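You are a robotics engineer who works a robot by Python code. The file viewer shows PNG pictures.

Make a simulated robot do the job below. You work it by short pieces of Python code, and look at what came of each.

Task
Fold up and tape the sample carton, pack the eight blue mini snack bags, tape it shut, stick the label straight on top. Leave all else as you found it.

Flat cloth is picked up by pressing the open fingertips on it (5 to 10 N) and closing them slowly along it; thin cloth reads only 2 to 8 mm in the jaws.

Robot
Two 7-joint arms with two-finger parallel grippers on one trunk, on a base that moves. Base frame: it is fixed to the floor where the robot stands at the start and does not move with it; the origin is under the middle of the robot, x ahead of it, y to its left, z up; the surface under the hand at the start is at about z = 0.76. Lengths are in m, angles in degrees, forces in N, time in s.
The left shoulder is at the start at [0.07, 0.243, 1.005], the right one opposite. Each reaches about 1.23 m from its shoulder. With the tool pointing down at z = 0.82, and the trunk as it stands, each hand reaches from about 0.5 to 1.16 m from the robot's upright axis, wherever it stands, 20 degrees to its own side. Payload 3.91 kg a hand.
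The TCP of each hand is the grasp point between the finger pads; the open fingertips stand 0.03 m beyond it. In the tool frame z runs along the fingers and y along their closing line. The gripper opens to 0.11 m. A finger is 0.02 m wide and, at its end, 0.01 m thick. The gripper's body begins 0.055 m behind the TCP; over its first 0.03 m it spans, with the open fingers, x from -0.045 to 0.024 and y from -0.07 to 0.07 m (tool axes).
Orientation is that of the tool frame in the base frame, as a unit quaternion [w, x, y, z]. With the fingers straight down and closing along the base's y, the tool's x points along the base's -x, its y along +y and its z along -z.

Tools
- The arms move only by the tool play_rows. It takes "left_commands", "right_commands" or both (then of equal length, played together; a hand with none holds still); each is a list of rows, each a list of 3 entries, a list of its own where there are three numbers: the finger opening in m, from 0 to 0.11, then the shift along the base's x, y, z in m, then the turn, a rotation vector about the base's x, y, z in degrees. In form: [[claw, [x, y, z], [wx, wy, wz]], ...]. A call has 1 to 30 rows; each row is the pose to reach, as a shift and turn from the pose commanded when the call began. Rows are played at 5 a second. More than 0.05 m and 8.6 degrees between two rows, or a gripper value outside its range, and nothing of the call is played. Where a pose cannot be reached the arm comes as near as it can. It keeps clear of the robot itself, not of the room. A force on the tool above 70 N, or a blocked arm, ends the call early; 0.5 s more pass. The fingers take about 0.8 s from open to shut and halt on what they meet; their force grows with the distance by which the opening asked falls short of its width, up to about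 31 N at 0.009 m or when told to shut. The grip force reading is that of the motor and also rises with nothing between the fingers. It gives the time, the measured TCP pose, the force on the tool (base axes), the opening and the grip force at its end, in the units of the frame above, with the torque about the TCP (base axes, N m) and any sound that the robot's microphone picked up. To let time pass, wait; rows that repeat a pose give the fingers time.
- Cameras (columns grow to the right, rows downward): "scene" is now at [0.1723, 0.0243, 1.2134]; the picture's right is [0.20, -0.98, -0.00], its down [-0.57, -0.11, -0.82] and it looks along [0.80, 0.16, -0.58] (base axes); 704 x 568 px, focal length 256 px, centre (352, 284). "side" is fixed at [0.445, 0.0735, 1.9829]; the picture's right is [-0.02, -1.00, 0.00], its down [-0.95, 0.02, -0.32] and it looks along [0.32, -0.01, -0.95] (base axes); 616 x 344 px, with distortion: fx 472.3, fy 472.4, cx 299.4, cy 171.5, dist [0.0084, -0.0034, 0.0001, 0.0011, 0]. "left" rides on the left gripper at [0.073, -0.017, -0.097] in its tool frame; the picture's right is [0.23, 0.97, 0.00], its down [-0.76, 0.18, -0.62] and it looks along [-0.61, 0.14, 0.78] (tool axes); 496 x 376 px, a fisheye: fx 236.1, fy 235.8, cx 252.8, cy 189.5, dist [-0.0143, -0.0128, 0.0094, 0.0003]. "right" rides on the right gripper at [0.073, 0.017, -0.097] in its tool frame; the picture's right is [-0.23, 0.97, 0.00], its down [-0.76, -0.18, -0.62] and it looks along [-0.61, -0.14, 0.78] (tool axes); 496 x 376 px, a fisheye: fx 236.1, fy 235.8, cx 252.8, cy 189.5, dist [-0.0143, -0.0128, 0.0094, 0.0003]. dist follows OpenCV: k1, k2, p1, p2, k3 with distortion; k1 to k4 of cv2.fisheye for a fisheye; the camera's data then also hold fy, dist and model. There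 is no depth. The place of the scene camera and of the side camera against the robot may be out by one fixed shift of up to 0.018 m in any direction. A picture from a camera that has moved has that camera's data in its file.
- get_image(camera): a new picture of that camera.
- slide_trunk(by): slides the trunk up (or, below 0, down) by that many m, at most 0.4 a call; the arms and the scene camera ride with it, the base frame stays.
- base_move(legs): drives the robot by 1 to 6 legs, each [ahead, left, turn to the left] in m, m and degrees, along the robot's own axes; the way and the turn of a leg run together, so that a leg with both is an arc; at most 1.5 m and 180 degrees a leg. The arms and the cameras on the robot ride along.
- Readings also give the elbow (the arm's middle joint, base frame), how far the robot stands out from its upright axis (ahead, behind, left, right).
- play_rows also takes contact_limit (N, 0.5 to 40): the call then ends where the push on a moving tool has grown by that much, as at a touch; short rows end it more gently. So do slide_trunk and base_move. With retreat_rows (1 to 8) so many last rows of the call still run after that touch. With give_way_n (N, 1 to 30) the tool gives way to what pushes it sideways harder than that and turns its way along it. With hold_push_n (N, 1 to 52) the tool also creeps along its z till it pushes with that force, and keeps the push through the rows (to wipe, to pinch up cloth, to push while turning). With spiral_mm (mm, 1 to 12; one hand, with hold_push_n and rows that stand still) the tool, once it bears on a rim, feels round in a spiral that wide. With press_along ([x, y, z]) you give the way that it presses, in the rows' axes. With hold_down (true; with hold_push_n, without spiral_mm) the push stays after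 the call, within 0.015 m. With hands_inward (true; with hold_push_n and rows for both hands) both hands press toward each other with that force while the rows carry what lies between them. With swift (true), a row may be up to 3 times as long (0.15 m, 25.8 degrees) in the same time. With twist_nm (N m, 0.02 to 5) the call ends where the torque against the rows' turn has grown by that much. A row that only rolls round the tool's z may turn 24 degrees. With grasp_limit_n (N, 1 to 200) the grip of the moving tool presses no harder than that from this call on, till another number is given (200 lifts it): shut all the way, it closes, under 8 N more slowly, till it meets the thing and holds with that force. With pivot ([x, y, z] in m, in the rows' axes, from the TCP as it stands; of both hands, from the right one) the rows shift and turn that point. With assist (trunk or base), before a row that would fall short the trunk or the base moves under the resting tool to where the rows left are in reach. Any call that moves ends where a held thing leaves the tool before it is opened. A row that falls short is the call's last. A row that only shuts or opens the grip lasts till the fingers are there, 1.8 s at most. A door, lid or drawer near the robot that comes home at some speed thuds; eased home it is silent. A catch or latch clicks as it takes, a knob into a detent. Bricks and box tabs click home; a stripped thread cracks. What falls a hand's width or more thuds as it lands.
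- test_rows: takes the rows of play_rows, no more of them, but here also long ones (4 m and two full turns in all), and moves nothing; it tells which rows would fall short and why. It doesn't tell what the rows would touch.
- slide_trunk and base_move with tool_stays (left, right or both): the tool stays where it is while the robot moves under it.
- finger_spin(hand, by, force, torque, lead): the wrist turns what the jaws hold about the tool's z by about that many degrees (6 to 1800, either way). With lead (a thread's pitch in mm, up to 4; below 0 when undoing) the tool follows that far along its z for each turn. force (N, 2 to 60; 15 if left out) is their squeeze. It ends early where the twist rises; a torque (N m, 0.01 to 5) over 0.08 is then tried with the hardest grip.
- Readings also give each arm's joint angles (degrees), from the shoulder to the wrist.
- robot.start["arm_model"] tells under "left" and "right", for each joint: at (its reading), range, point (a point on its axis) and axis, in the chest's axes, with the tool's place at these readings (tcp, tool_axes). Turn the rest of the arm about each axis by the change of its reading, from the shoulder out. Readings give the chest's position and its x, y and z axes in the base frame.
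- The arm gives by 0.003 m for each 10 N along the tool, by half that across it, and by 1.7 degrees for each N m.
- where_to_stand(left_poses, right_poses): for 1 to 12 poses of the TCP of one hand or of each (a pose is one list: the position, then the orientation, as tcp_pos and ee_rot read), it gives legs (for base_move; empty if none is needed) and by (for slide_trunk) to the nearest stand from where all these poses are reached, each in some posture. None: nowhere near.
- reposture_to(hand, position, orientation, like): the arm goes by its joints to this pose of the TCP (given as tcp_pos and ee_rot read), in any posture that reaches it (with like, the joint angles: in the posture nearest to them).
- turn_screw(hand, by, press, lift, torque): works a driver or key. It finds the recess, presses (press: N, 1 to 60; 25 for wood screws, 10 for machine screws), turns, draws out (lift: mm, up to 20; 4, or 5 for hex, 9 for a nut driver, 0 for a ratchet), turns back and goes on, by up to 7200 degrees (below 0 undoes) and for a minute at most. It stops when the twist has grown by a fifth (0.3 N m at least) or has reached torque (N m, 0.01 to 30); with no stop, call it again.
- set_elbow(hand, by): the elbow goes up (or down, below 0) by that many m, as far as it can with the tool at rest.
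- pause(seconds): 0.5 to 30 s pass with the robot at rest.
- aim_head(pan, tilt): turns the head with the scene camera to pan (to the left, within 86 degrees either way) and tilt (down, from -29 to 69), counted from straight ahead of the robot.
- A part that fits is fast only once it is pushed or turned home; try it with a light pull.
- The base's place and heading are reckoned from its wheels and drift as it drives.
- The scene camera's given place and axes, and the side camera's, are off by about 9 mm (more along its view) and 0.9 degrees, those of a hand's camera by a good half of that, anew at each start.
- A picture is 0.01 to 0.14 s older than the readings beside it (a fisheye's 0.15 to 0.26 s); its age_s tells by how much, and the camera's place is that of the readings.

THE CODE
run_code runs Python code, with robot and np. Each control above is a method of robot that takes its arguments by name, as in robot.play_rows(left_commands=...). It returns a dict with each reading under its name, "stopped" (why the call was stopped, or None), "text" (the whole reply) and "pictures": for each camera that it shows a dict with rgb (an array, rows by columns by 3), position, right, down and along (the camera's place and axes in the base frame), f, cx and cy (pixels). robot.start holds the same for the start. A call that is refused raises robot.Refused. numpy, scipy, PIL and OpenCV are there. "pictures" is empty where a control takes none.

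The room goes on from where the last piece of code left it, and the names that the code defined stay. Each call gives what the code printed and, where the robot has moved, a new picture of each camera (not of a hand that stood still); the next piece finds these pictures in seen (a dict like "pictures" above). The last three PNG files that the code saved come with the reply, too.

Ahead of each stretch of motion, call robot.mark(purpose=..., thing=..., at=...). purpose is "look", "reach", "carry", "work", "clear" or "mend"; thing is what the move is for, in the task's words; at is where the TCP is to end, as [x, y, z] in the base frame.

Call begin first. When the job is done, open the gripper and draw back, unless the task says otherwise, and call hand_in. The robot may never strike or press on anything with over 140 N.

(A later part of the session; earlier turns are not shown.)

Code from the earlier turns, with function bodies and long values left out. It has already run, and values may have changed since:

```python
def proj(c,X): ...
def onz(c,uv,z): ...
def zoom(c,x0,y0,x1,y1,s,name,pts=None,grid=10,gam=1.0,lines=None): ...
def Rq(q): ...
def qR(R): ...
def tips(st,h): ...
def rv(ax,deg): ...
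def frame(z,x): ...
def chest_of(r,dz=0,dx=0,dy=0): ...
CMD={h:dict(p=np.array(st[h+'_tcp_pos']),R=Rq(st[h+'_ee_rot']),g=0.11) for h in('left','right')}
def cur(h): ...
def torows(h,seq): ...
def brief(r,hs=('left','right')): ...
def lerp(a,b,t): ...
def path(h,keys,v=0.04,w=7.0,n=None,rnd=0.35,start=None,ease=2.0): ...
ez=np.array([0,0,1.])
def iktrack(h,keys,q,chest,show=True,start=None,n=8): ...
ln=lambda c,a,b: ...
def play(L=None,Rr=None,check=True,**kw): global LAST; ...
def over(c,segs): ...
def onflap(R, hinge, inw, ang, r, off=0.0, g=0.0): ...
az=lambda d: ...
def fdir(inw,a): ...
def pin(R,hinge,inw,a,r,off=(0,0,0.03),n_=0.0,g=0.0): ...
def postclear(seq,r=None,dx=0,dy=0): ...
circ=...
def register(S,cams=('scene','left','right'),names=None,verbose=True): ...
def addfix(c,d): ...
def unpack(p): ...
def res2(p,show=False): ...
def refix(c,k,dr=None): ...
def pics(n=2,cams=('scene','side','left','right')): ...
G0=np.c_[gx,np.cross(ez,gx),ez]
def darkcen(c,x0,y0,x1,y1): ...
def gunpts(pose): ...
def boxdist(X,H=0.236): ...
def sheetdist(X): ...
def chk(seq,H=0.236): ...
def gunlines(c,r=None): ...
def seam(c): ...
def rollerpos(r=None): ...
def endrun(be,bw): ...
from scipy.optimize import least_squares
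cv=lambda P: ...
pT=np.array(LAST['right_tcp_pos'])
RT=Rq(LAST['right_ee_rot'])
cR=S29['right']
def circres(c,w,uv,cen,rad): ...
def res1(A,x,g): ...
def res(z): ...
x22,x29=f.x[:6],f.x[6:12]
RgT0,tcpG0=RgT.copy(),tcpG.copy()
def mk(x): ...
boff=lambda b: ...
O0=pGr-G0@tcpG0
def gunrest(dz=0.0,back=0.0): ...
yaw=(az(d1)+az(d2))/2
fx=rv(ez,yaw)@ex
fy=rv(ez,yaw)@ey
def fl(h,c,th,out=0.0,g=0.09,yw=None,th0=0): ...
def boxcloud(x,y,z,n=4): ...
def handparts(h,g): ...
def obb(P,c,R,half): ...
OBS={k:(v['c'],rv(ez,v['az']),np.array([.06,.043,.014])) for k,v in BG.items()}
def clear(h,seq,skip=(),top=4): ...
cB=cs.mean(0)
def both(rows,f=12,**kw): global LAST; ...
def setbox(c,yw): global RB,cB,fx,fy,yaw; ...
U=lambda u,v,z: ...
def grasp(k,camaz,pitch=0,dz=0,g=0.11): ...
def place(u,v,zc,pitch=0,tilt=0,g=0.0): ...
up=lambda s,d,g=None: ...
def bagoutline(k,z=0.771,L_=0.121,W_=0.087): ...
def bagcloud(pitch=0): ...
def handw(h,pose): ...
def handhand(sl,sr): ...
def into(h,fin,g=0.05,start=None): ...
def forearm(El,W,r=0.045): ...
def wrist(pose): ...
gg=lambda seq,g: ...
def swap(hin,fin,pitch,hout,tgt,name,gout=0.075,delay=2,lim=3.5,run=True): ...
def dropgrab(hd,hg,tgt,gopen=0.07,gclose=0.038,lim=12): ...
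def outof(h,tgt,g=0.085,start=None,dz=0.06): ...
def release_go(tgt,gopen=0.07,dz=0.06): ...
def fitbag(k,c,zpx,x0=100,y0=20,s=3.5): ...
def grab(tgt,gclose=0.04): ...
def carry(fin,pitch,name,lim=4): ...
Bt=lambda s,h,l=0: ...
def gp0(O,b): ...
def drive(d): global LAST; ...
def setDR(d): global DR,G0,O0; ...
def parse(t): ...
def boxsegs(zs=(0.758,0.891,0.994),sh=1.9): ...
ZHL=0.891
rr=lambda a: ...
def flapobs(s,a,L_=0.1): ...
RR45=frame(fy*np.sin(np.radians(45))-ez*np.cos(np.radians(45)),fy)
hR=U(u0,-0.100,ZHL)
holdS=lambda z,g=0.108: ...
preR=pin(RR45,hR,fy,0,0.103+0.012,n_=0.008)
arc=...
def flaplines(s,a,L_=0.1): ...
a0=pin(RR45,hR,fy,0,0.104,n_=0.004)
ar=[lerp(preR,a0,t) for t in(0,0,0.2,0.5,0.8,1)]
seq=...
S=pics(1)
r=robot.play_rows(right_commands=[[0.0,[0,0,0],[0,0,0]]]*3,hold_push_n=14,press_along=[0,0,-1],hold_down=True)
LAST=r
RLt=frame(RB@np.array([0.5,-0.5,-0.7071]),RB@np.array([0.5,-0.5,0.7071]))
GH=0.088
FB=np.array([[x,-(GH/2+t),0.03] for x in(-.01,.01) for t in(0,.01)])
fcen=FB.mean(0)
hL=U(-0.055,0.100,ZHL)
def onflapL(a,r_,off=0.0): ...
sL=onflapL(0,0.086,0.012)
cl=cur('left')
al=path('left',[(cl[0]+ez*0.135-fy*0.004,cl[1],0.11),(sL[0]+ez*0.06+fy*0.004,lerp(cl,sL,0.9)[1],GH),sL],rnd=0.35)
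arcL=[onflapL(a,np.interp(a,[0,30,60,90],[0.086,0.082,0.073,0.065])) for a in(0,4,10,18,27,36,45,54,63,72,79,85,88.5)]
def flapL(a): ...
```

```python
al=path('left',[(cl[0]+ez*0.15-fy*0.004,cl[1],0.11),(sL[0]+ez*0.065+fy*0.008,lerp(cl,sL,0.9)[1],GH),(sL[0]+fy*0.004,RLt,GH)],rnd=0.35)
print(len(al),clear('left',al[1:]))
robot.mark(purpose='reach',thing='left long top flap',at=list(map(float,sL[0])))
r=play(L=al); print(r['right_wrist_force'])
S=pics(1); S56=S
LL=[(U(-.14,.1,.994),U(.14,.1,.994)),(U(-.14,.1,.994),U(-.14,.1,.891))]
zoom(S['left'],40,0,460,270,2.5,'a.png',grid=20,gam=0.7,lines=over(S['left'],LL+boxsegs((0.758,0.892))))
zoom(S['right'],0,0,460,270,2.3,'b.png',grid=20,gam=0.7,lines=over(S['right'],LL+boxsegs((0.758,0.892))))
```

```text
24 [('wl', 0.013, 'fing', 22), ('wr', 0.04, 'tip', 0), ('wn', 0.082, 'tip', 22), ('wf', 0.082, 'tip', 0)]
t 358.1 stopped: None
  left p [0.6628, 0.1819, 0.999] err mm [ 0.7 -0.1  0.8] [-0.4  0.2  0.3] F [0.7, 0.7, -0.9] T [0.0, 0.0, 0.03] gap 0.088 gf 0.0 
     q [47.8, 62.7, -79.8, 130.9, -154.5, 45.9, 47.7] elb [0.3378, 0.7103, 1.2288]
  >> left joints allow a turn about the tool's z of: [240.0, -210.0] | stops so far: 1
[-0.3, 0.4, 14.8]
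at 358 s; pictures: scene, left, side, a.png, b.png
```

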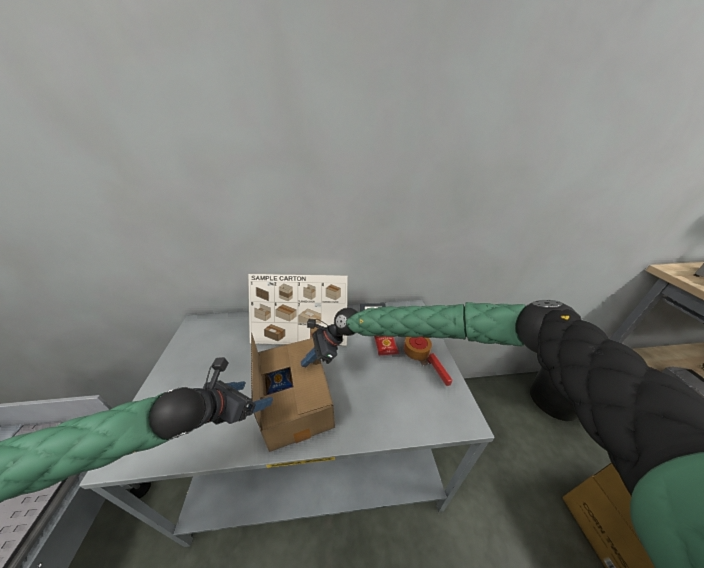

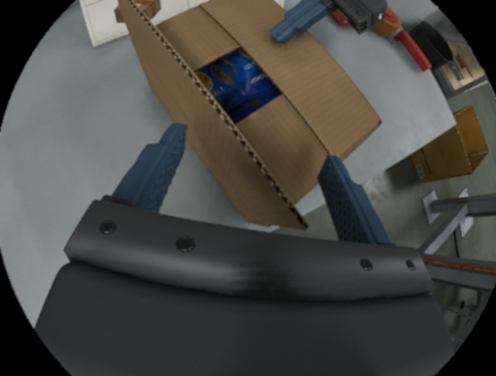

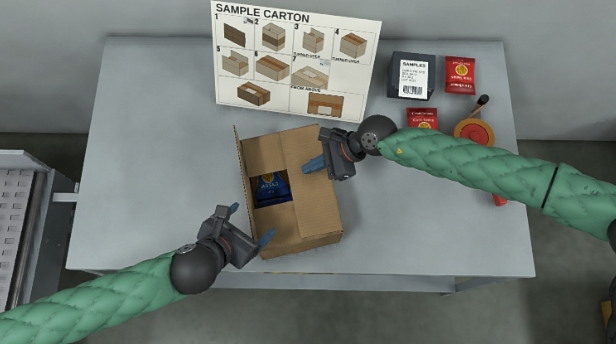

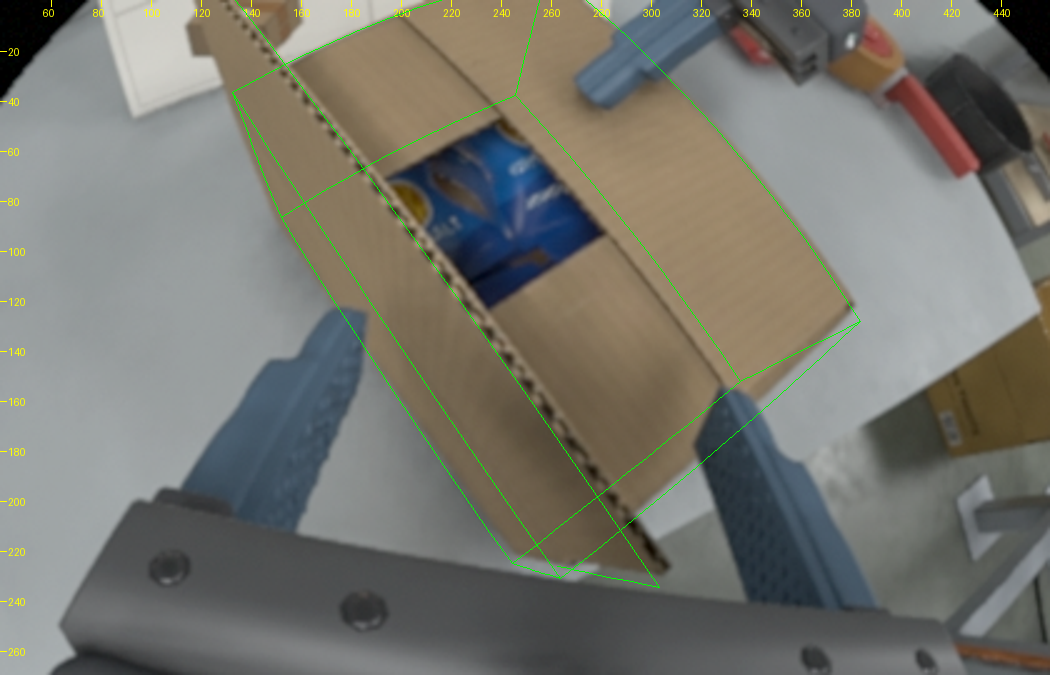

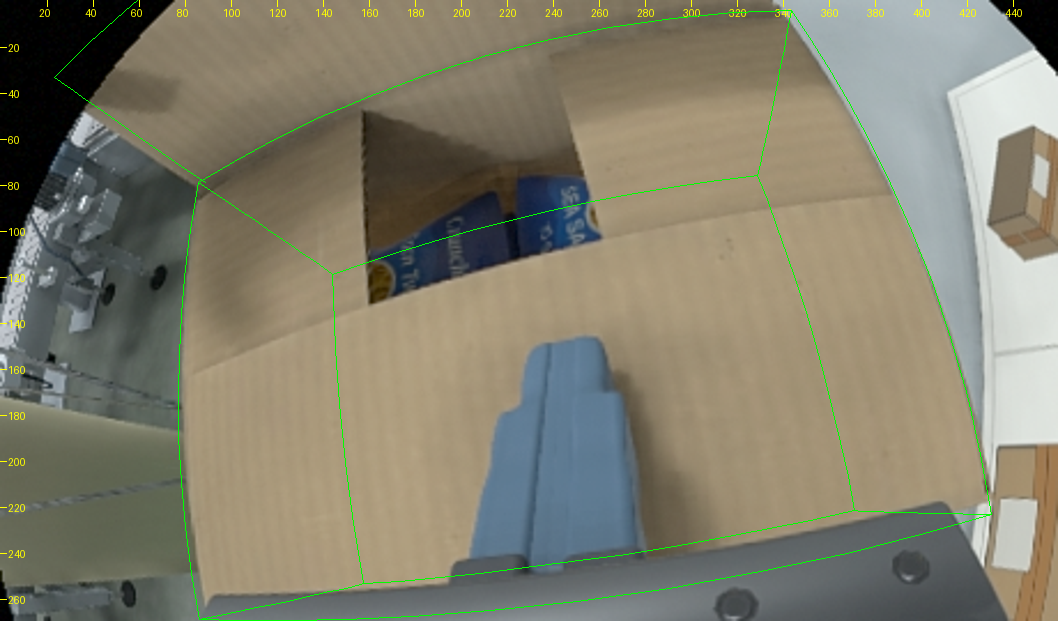

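```python
hL=U(-0.042,0.099,ZHL)
AA=(0,4,10,18,27,36,45,54,63,72,79,84,87.5)
arcL=[lerp(cur('left'),onflapL(0,0.086,0.002),0.6)]+[onflapL(a,np.interp(a,[0,30,60,90],[0.086,0.082,0.073,0.066])) for a in AA]
robot.mark(purpose='work',thing='left long top flap',at=list(map(float,arcL[-1][0])))
r=play(L=arcL[:5]); print(r['right_wrist_force'])
if not r.get('bad') and np.linalg.norm(r['left_wrist_force'])<9:
    r=play(L=arcL[5:]); print(r['right_wrist_force'])
S=pics(1); S57=S
zoom(S['side'],215,90,385,275,5,'a.png',grid=10,gam=0.8,lines=over(S['side'],boxsegs((0.758,0.892))))
zoom(S['left'],40,0,460,270,2.5,'b.png',grid=20,gam=0.7)
zoom(S['right'],0,0,460,270,2.3,'c.png',grid=20,gam=0.7)
```

```text
t 359.6 stopped: None
  left p [0.6821, 0.1396, 0.9941] err mm [ 0.5  1.1 -0.1] [-0.3  0.1  0.9] F [-0.3, 5.8, 1.9] T [0.1, -0.06, 0.3] gap 0.0887 gf 2.3 
     q [48.8, 56.8, -79.8, 128.7, -155.6, 50.0, 49.2] elb [0.378, 0.675, 1.2039]
  >> left joints allow a turn about the tool's z of: [240.0, -200.0] | stops so far: 1
[0.6, -1.2, 14.1]
t 361.8 stopped: None
  left p [0.6903, 0.0894, 0.9266] err mm [ 1.7 -1.8  2.5] [-0.3 -0.3  0.4] F [-0.1, -1.8, 5.0] T [0.1, -0.22, -0.05] gap 0.088 gf 0.0 
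     q [44.3, 49.5, -80.8, 122.3, -162.6, 49.3, 50.5] elb [0.3957, 0.6301, 1.1412]
  >> left joints allow a turn about the tool's z of: [230.0, -200.0] | stops so far: 1
[0.3, -0.6, 15.0]
at 362 s; pictures: scene, left, side, a.png, b.png, c.png
```

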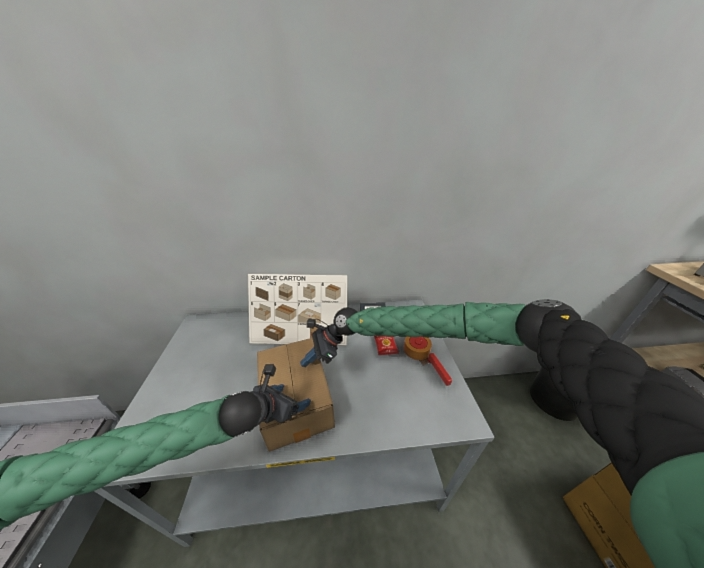

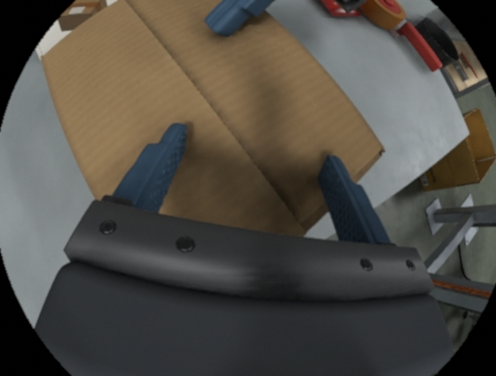

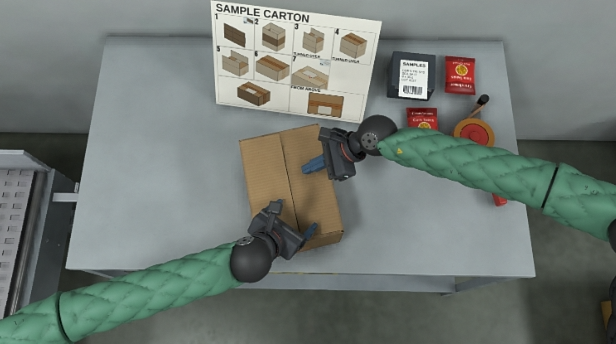

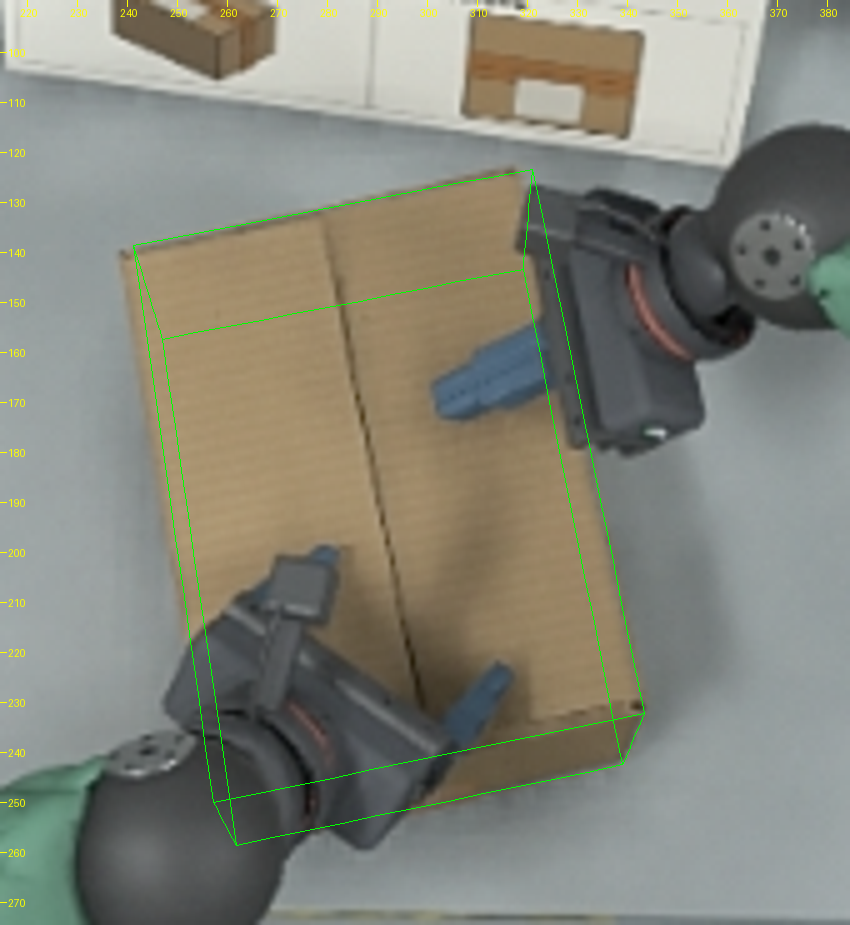

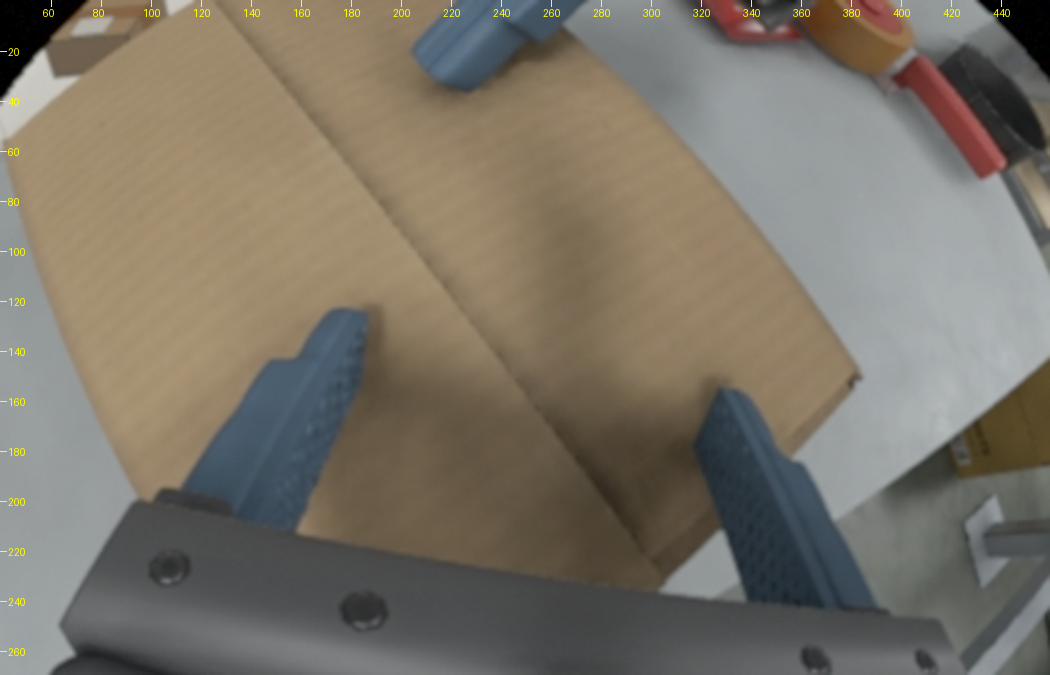

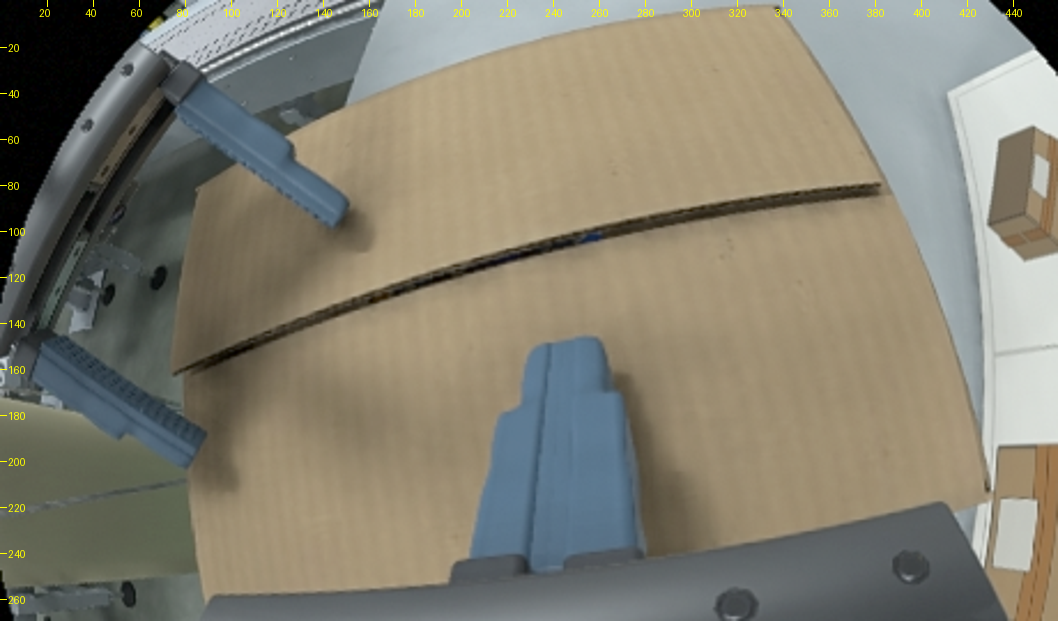

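```python
r=robot.play_rows(left_commands=[[GH,[0,0,0],[0,0,0]]]*4,hold_push_n=17,press_along=[0,0,-1],hold_down=True); LAST=r; brief(r,['right','left'])
S=pics(2); S58=S
print(((tips(LAST,'left')-cB)@RB).round(4))
zoom(S['right'],0,0,460,270,2.3,'c.png',grid=20,gam=0.7)
zoom(S['left'],40,0,460,270,2.5,'b.png',grid=20,gam=0.7)
zoom(S['side'],430,70,530,220,6,'a.png',grid=10,gam=0.8)
```

```text
t 362.9 stopped: None
  right p [0.818, 0.0354, 0.9229] err mm [-1.7  1.5  0.7] [ 0.4 -0.1 -0.1] F [-0.5, -0.8, 13.5] T [0.22, 0.06, -0.02] gap 0.0 gf 16.8 
     q [68.1, 31.8, -96.6, 88.8, -68.5, 40.3, -61.2] elb [0.5727, -0.4959, 1.2267]
  left p [0.69, 0.091, 0.9228] err mm [ 1.4 -0.2 -1.3] [-0.6 -0.7  0.4] F [-0.3, -0.5, 16.9] T [-0.03, -0.26, 0.02] gap 0.0883 gf 0.0 
     q [43.6, 49.5, -80.5, 121.9, -163.4, 48.7, 50.7] elb [0.3909, 0.6313, 1.1396]
  >> left joints allow a turn about the tool's z of: [230.0, -200.0] | stops so far: 1
[[-0.0489  0.034   0.8947]
 [-0.039   0.0242  0.9091]
 [-0.032   0.0313  0.9091]
 [-0.0419  0.0411  0.8947]
 [-0.1109 -0.0289  0.8948]
 [-0.101  -0.0387  0.9092]
 [-0.108  -0.0458  0.9092]
 [-0.1179 -0.036   0.8948]]
at 363 s; pictures: scene, left, side, c.png, b.png, a.png
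```

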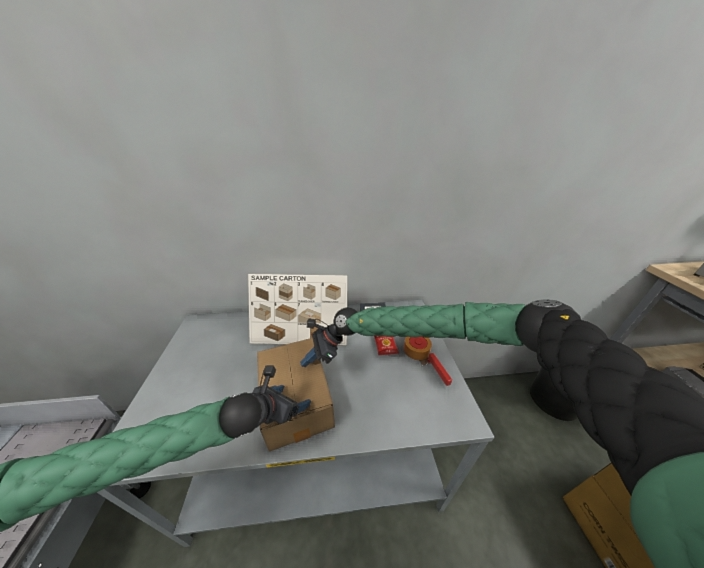

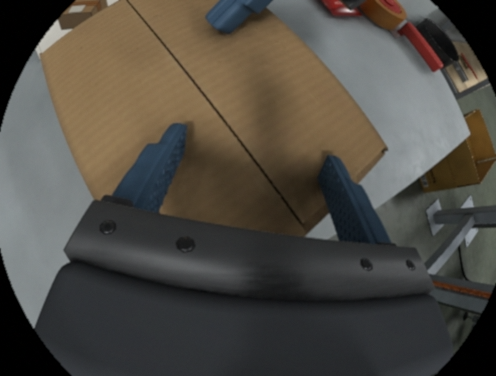

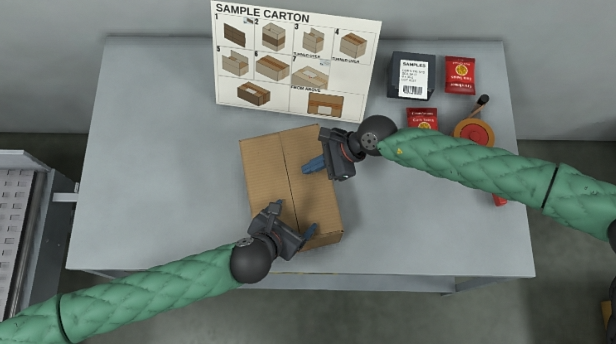

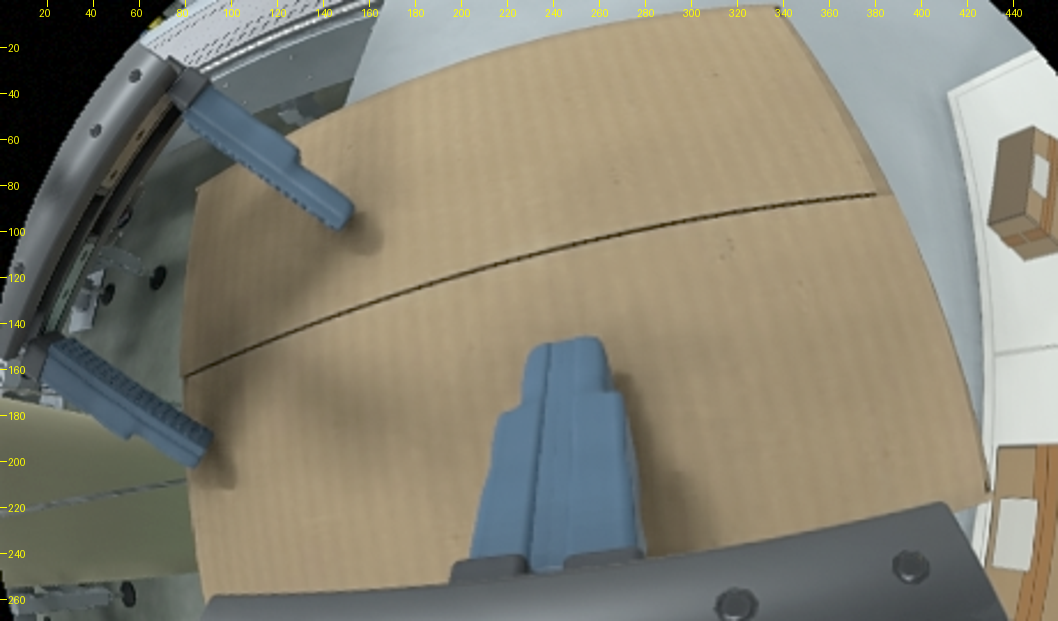

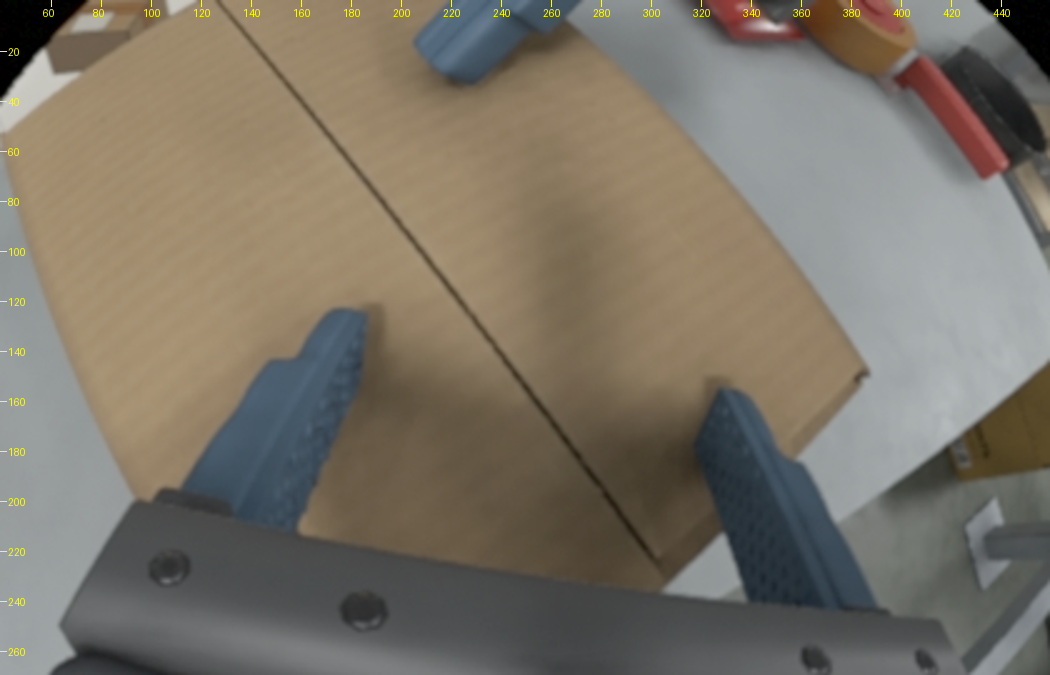

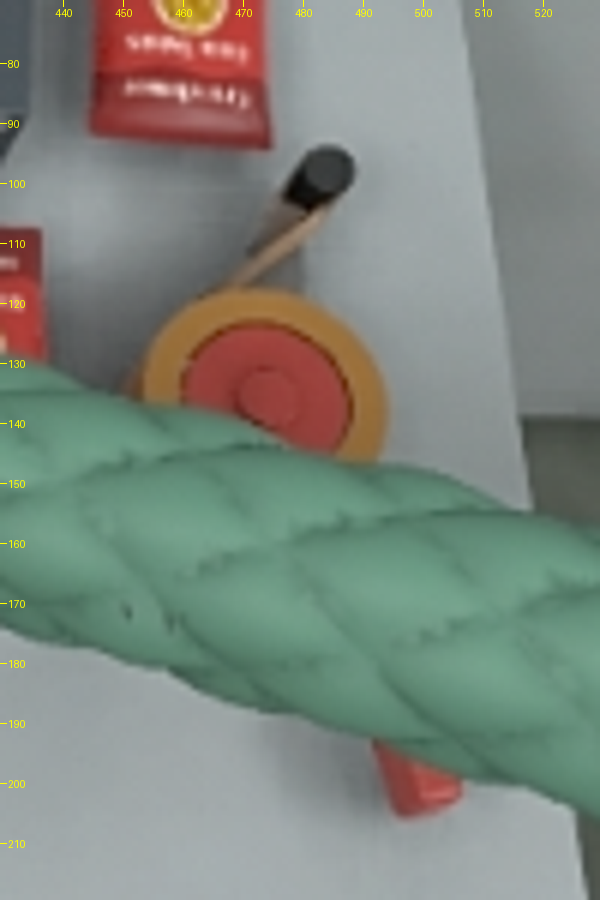

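```python
RgT,tcpG=RgT0.copy(),tcpG0.copy()
O0n=O0+np.array([0.0015,0.002,0])
gg0=(O0n+G0@tcpG0,G0@RgT0,0.052)
CMD['right']['p']=np.array(LAST['right_tcp_pos'])-0.003*ez
cr=cur('right'); pre=(gg0[0]-gg0[1][:,2]*0.06+ez*0.01,gg0[1],0.052)
ar=path('right',[(cr[0]+ez*0.035-fy*0.01,cr[1],0.0),(np.array([0.80,-0.27,0.96]),lerp(cr,pre,0.6)[1],0.04),pre],rnd=0.4)
OBS['wl']=(U(0,0.05,0.826),RB,np.array([.141,.052,.068]))
print(len(ar),clear('right',ar[1:]),postclear(ar),handhand([cur('left')],ar))
robot.mark(purpose='reach',thing='tape gun',at=list(map(float,gg0[0])))
r=play(Rr=ar,grasp_limit_n=200); print(r['left_wrist_force'])
S=pics(2); S59=S
d=register(S,names=['r1','r2'])
def gunat(c,O,G):
    w=lambda X:O+np.array(X)@G.T
    out=[proj(c,w(circ([0,0,z],0.013))) for z in(-0.026,0.026)]+[proj(c,w(circ([-0.1057,0.0602,z],0.0554))) for z in(-0.024,0.024)]
    out+=[ln(c,w([-0.165,y,0.017]),w([-0.295,y,0.017])) for y in(0.0285-0.011,0.0285+0.011)]
    return out
zoom(S['right'],60,0,400,270,3,'a.png',grid=20,lines=gunat(S['right'],O0n,G0))
zoom(S['left'],40,0,460,270,2.5,'b.png',grid=20,gam=0.7)
zoom(S['side'],225,110,365,270,6,'c.png',grid=10,gam=0.8)
```

```text
16 [('handle', 0.023, 'tip', 14), ('wr', 0.026, 'tip', 0), ('roll', 0.053, 'tip', 14), ('wl', 0.065, 'tip', 0)] 0.128 0.085
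t 367.7 stopped: None
  right p [0.7967, -0.449, 0.852] err mm [-0.2 -1.6 -1.9] [-0. -0.  0.] F [-0.2, -0.4, -0.9] T [0.0, -0.01, -0.03] gap 0.0518 gf 0.1 
     q [55.0, 66.2, -91.5, 101.9, -150.3, 35.1, 61.2] elb [0.3359, -0.7196, 1.2671]
  >> right joints allow a turn about the tool's z of: [200.0, -260.0] | stops so far: 1
[0.8, 0.7, 16.4]
scene r1 [-0.1  0. ]; scene r2 [-0.  -0.1]; right r1 [0.1 0.1]; 
reg [-0.0024  0.0065 -0.2691]
at 368 s; pictures: scene, right, side, a.png, b.png, c.png
```

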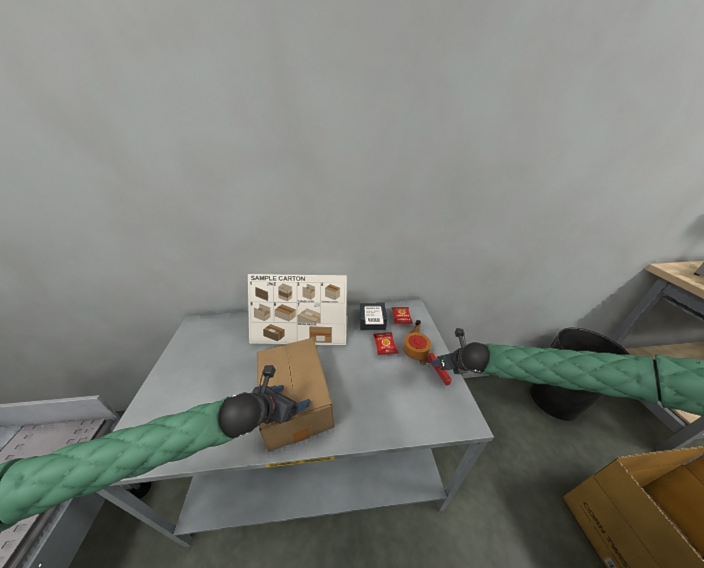

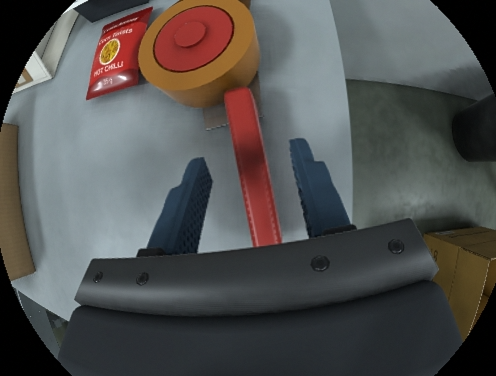

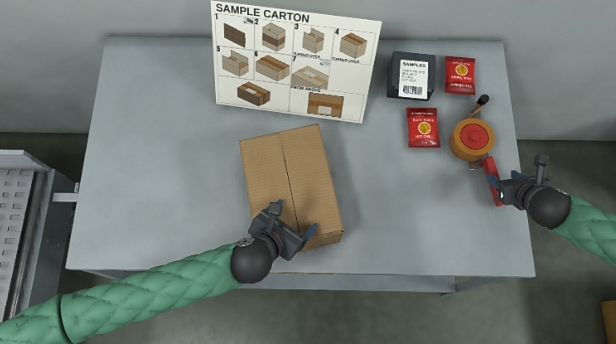

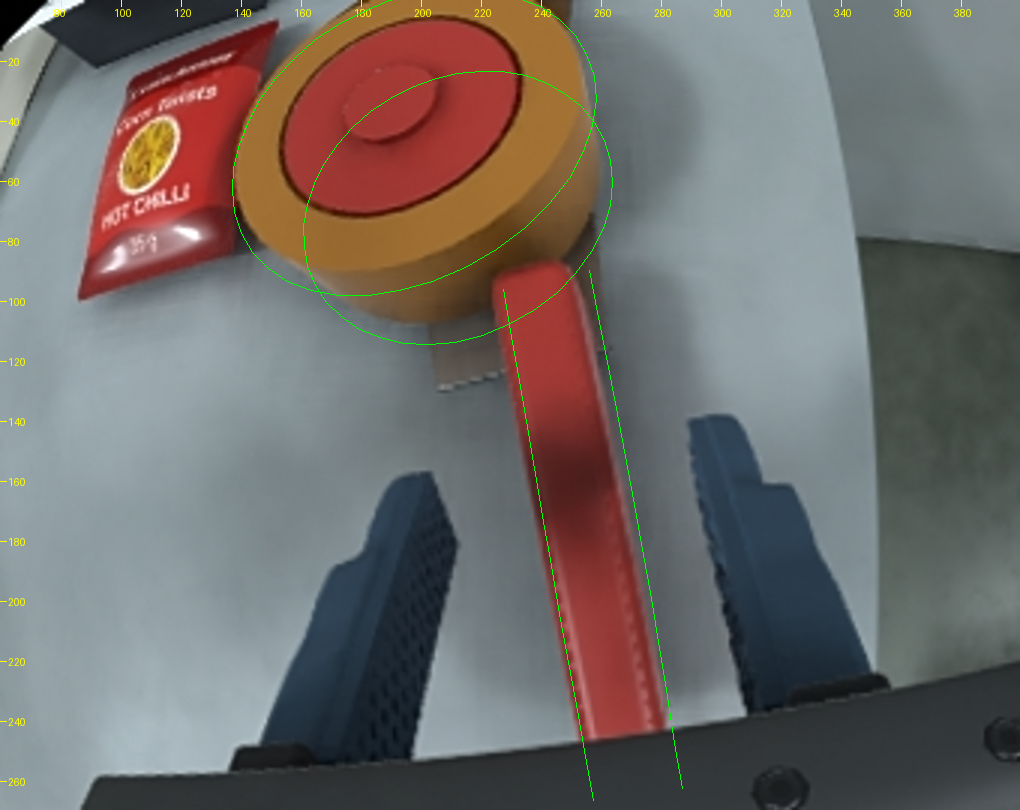

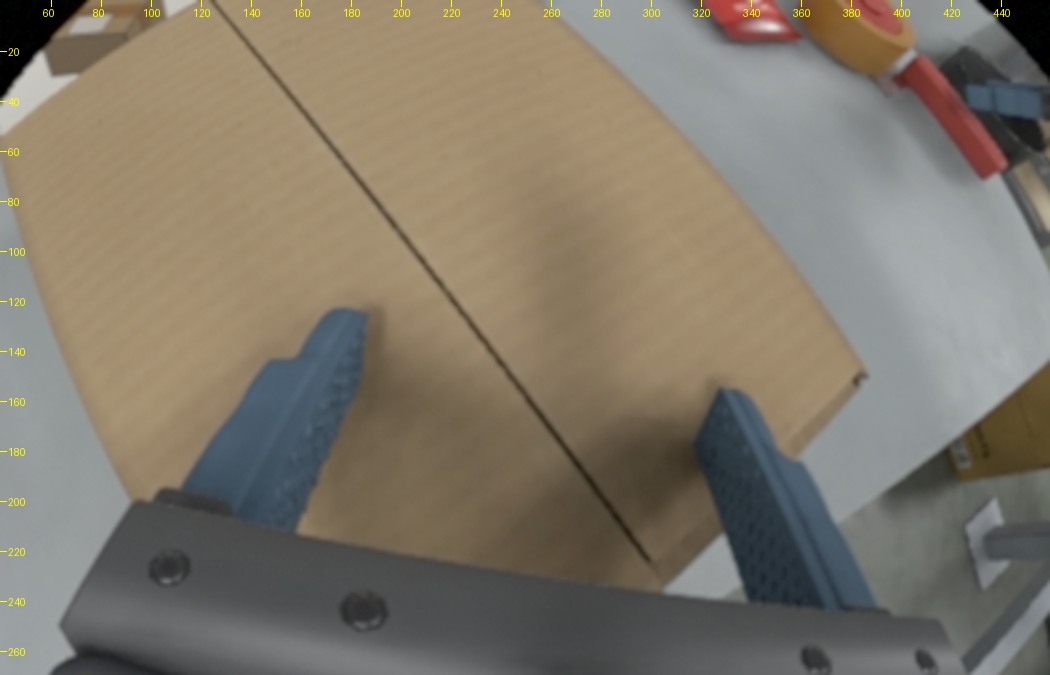

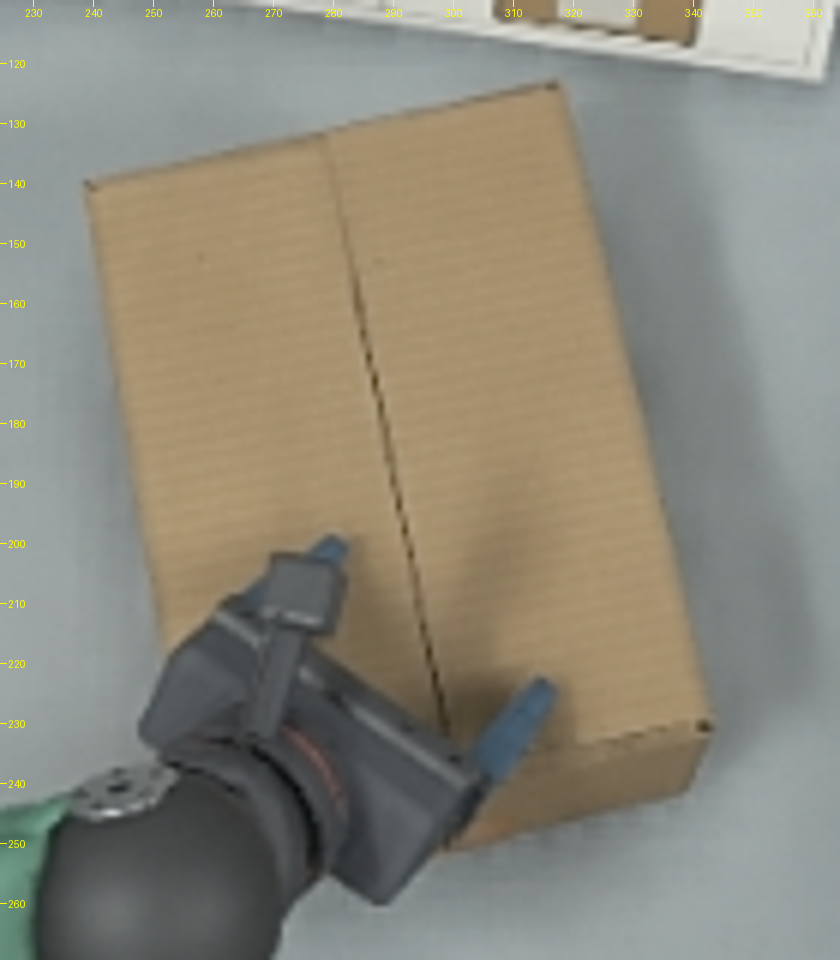

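```python
setDR(d)
cv3=lambda P:np.array(P,float)/3+[60-.5,-.5]
po=cv3([(245,150),(236,185),(250,230),(290,262),(350,270),(420,257),(490,222),(550,160),(585,85),(575,30)])
pi_=cv3([(280,150),(300,195),(360,215),(430,198),(490,150),(522,85),(505,35),(450,17),(380,30),(315,80)])
hl=cv3([(497,310),(580,738),(580,300),(665,730)])
def resg(x):
    G=rv(ez,x[2])@G0; O=O0n+np.array([x[0],x[1],x[3]])/1000; w=lambda X:O+np.array(X)@G.T; H=[-0.1057,0.0602]
    hp=(onz(S['right'],hl,O[2]+0.015)-O)@G
    return np.r_[circres(S['right'],w,po,H+[0.024],0.0554),circres(S['right'],w,pi_,H+[0.024],0.0385),[(hp[0,1]+hp[2,1])/2-0.029,(hp[1,1]+hp[3,1])/2-0.029]*np.array(2000),x[3]*0.5]
f=least_squares(resg,np.zeros(4)); print(f.x,np.std(f.fun))
Gn=rv(ez,f.x[2])@G0; On=O0n+np.array([f.x[0],f.x[1],0])/1000
gg0=(On+Gn@tcpG0+ez*0.0005,Gn@RgT0,0.052); print(gg0[0],On,az(Gn[:,0]))
CMD['right']['p']=np.array(LAST['right_tcp_pos'])
r=play(Rr=path('right',[gg0],v=0.022))
r=play(Rr=[up(gg0,0,0.0)],check=False,grasp_limit_n=200)
S=pics(2); S60=S
zoom(S['right'],70,0,330,260,4,'a.png',grid=20,gam=0.7,lines=gunlines(S['right']))
```

```text
[0.7837 0.091  0.    ] 8.31008373485446
[10.1516  3.7456  0.1549 -4.7282] 1.2369853267290178
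[ 0.8429 -0.4396  0.7965] [ 1.0467 -0.4431  0.7879] 7.064958285843266
t 369.3 stopped: None
  right p [0.8448, -0.4379, 0.7929] err mm [ 1.9  1.7 -3.6] [-0.  -0.  -0.1] F [-0.2, -0.1, -0.6] T [0.01, -0.01, 0.01] gap 0.0518 gf 0.1 
     q [53.5, 59.0, -91.7, 91.3, -150.3, 31.4, 60.4] elb [0.3788, -0.6868, 1.2273]
  >> right joints allow a turn about the tool's z of: [200.0, -260.0] | stops so far: 1
t 370.1 stopped: None
  right p [0.8447, -0.4384, 0.7927] err mm [ 1.8  1.2 -3.8] [ 0.1  0.2 -0. ] F [-0.9, 1.7, 0.5] T [-0.01, -0.09, 0.08] gap 0.0221 gf 30.8 
     q [53.6, 59.1, -91.8, 91.3, -150.0, 31.1, 60.2] elb [0.3803, -0.6851, 1.2279]
  >> right joints allow a turn about the tool's z of: [200.0, -260.0] | stops so far: 1
at 370 s; pictures: scene, right, side, a.png
```

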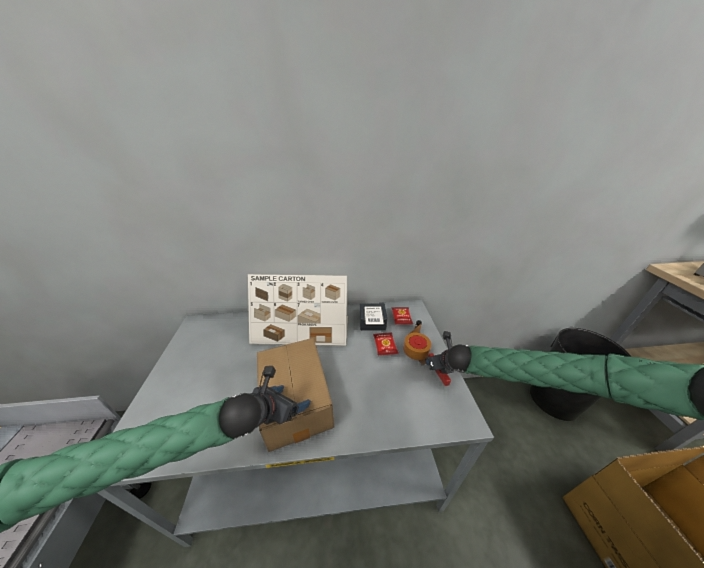

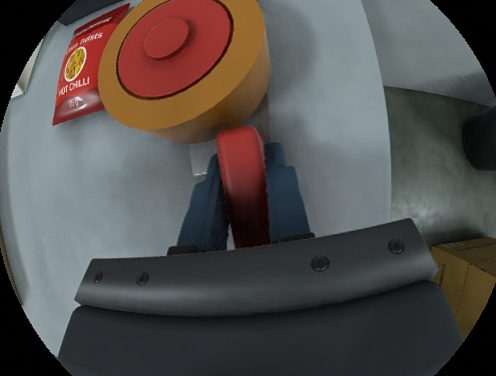

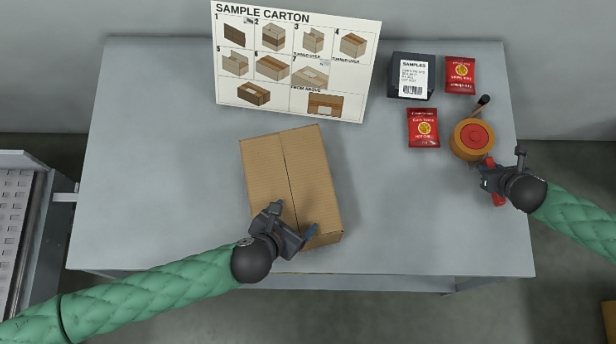

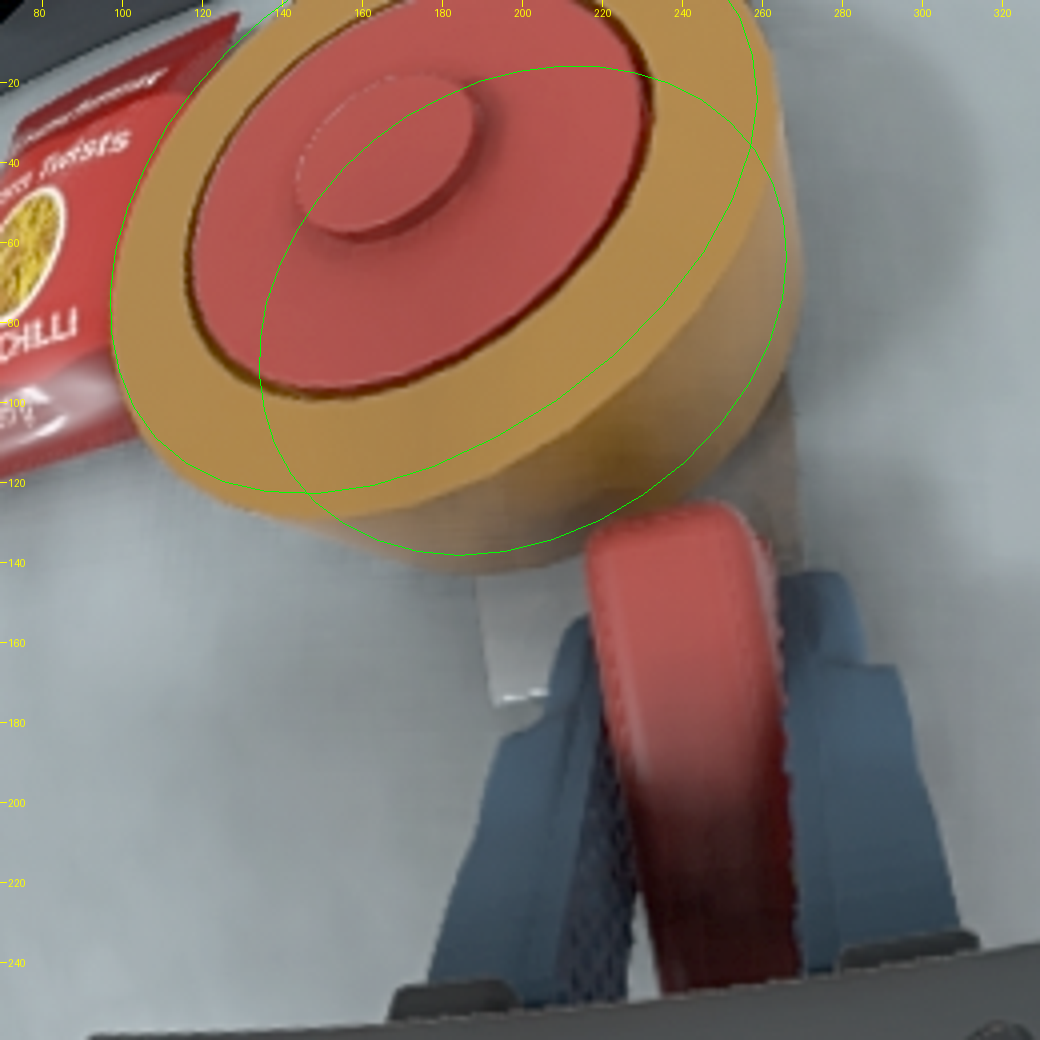

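```python
def fitgun(A,x0=None):
    global pT,RT,cR
    pT=np.array(LAST['right_tcp_pos']);RT=Rq(LAST['right_ee_rot']); cR=S['right']; x0=x22 if x0 is None else x0
    g=np.array([55.41,38.54,14.77,26.89])/1000
    f=least_squares(lambda x:np.r_[res1(A,x,g),(x-x0)*[.5,.3,.5,.05,.5,.05]],x0); print(f.x.round(2),np.std(f.fun)); return f.x
A60=dict(o=cv([(290,0),(195,105),(140,200),(117,300),(125,385),(165,455),(235,503),(330,516),(430,500),(530,455),(630,380),(710,280),(762,170),(775,90),(762,20)]),
 i=cv([(410,0),(310,50),(235,135),(195,220),(188,280),(210,350),(265,392),(330,399),(420,380),(510,325),(590,250),(640,170),(651,100),(630,30)]),
 f=cv([(440,572),(490,574),(700,480),(765,400),(795,320)]),c=cv([(297,185),(315,135),(355,92),(410,74),(455,85),(475,120),(460,170),(410,212),(350,232),(310,218)]))
x60=fitgun(A60); print(x22.round(2))
Rg,tg=mk(x60); G=RT@Rg.T; O=pT-G@tg; print(O,G.round(3))
REST=(np.array(LAST['right_tcp_pos']),Rq(LAST['right_ee_rot']))
P1=onz(S['side'],np.array([(279,131.7),(299,231.7),(238.3,139.5),(317.8,123),(343.3,230.8)]),0.8945); print(((P1-cB)@RB).round(4))
P2=onz(S59['left'],np.array([(124.7,-0.5),(212,110),(299.9,224.3)]),0.8945); print(((P2-cB)@RB).round(4))
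P3=onz(S59['left'],np.array([(305.5,235.5),(327.5,212.7),(386.7,149.5),(39.5,53),(66,33)]),0.891); print(((P3-cB)@RB).round(4))
P4=onz(S58['right'],np.array([(80,163),(230,112),(380,84.5),(389,85)]),0.8945); print(((P4-cB)@RB).round(4))
zoom(S['scene'],240,325,350,460,7,'c.png',grid=10,gam=0.7,lines=over(S['scene'],boxsegs((0.758,0.892))))
```

```text
[ 1.53 -0.31  0.1   4.01  0.64 -1.09] 0.6958841009176949
[ 1.31 -0.22 -0.16  0.62  0.69 -0.59]
[ 1.0446 -0.4462  0.7867] [[ 0.994 -0.108 -0.004]
 [ 0.108  0.994  0.021]
 [ 0.002 -0.021  1.   ]]
[[ 0.1389  0.0061  0.8945]
 [-0.1192 -0.0001  0.8945]
 [ 0.1355  0.1093  0.8945]
 [ 0.1456 -0.0939  0.8945]
 [-0.1348 -0.1022  0.8945]]
[[ 0.1276  0.0065  0.8945]
 [-0.0366  0.0022  0.8945]
 [-0.1312 -0.0019  0.8945]]
[[-0.1407 -0.0018  0.891 ]
 [-0.1382 -0.0243  0.891 ]
 [-0.1324 -0.105   0.891 ]
 [ 0.136   0.1071  0.891 ]
 [ 0.1354  0.0731  0.891 ]]
[[-0.1349 -0.0022  0.8945]
 [ 0.016   0.0009  0.8945]
 [ 0.1296  0.0051  0.8945]
 [ 0.1375  0.0043  0.8945]]
at 370 s; pictures: c.png
```

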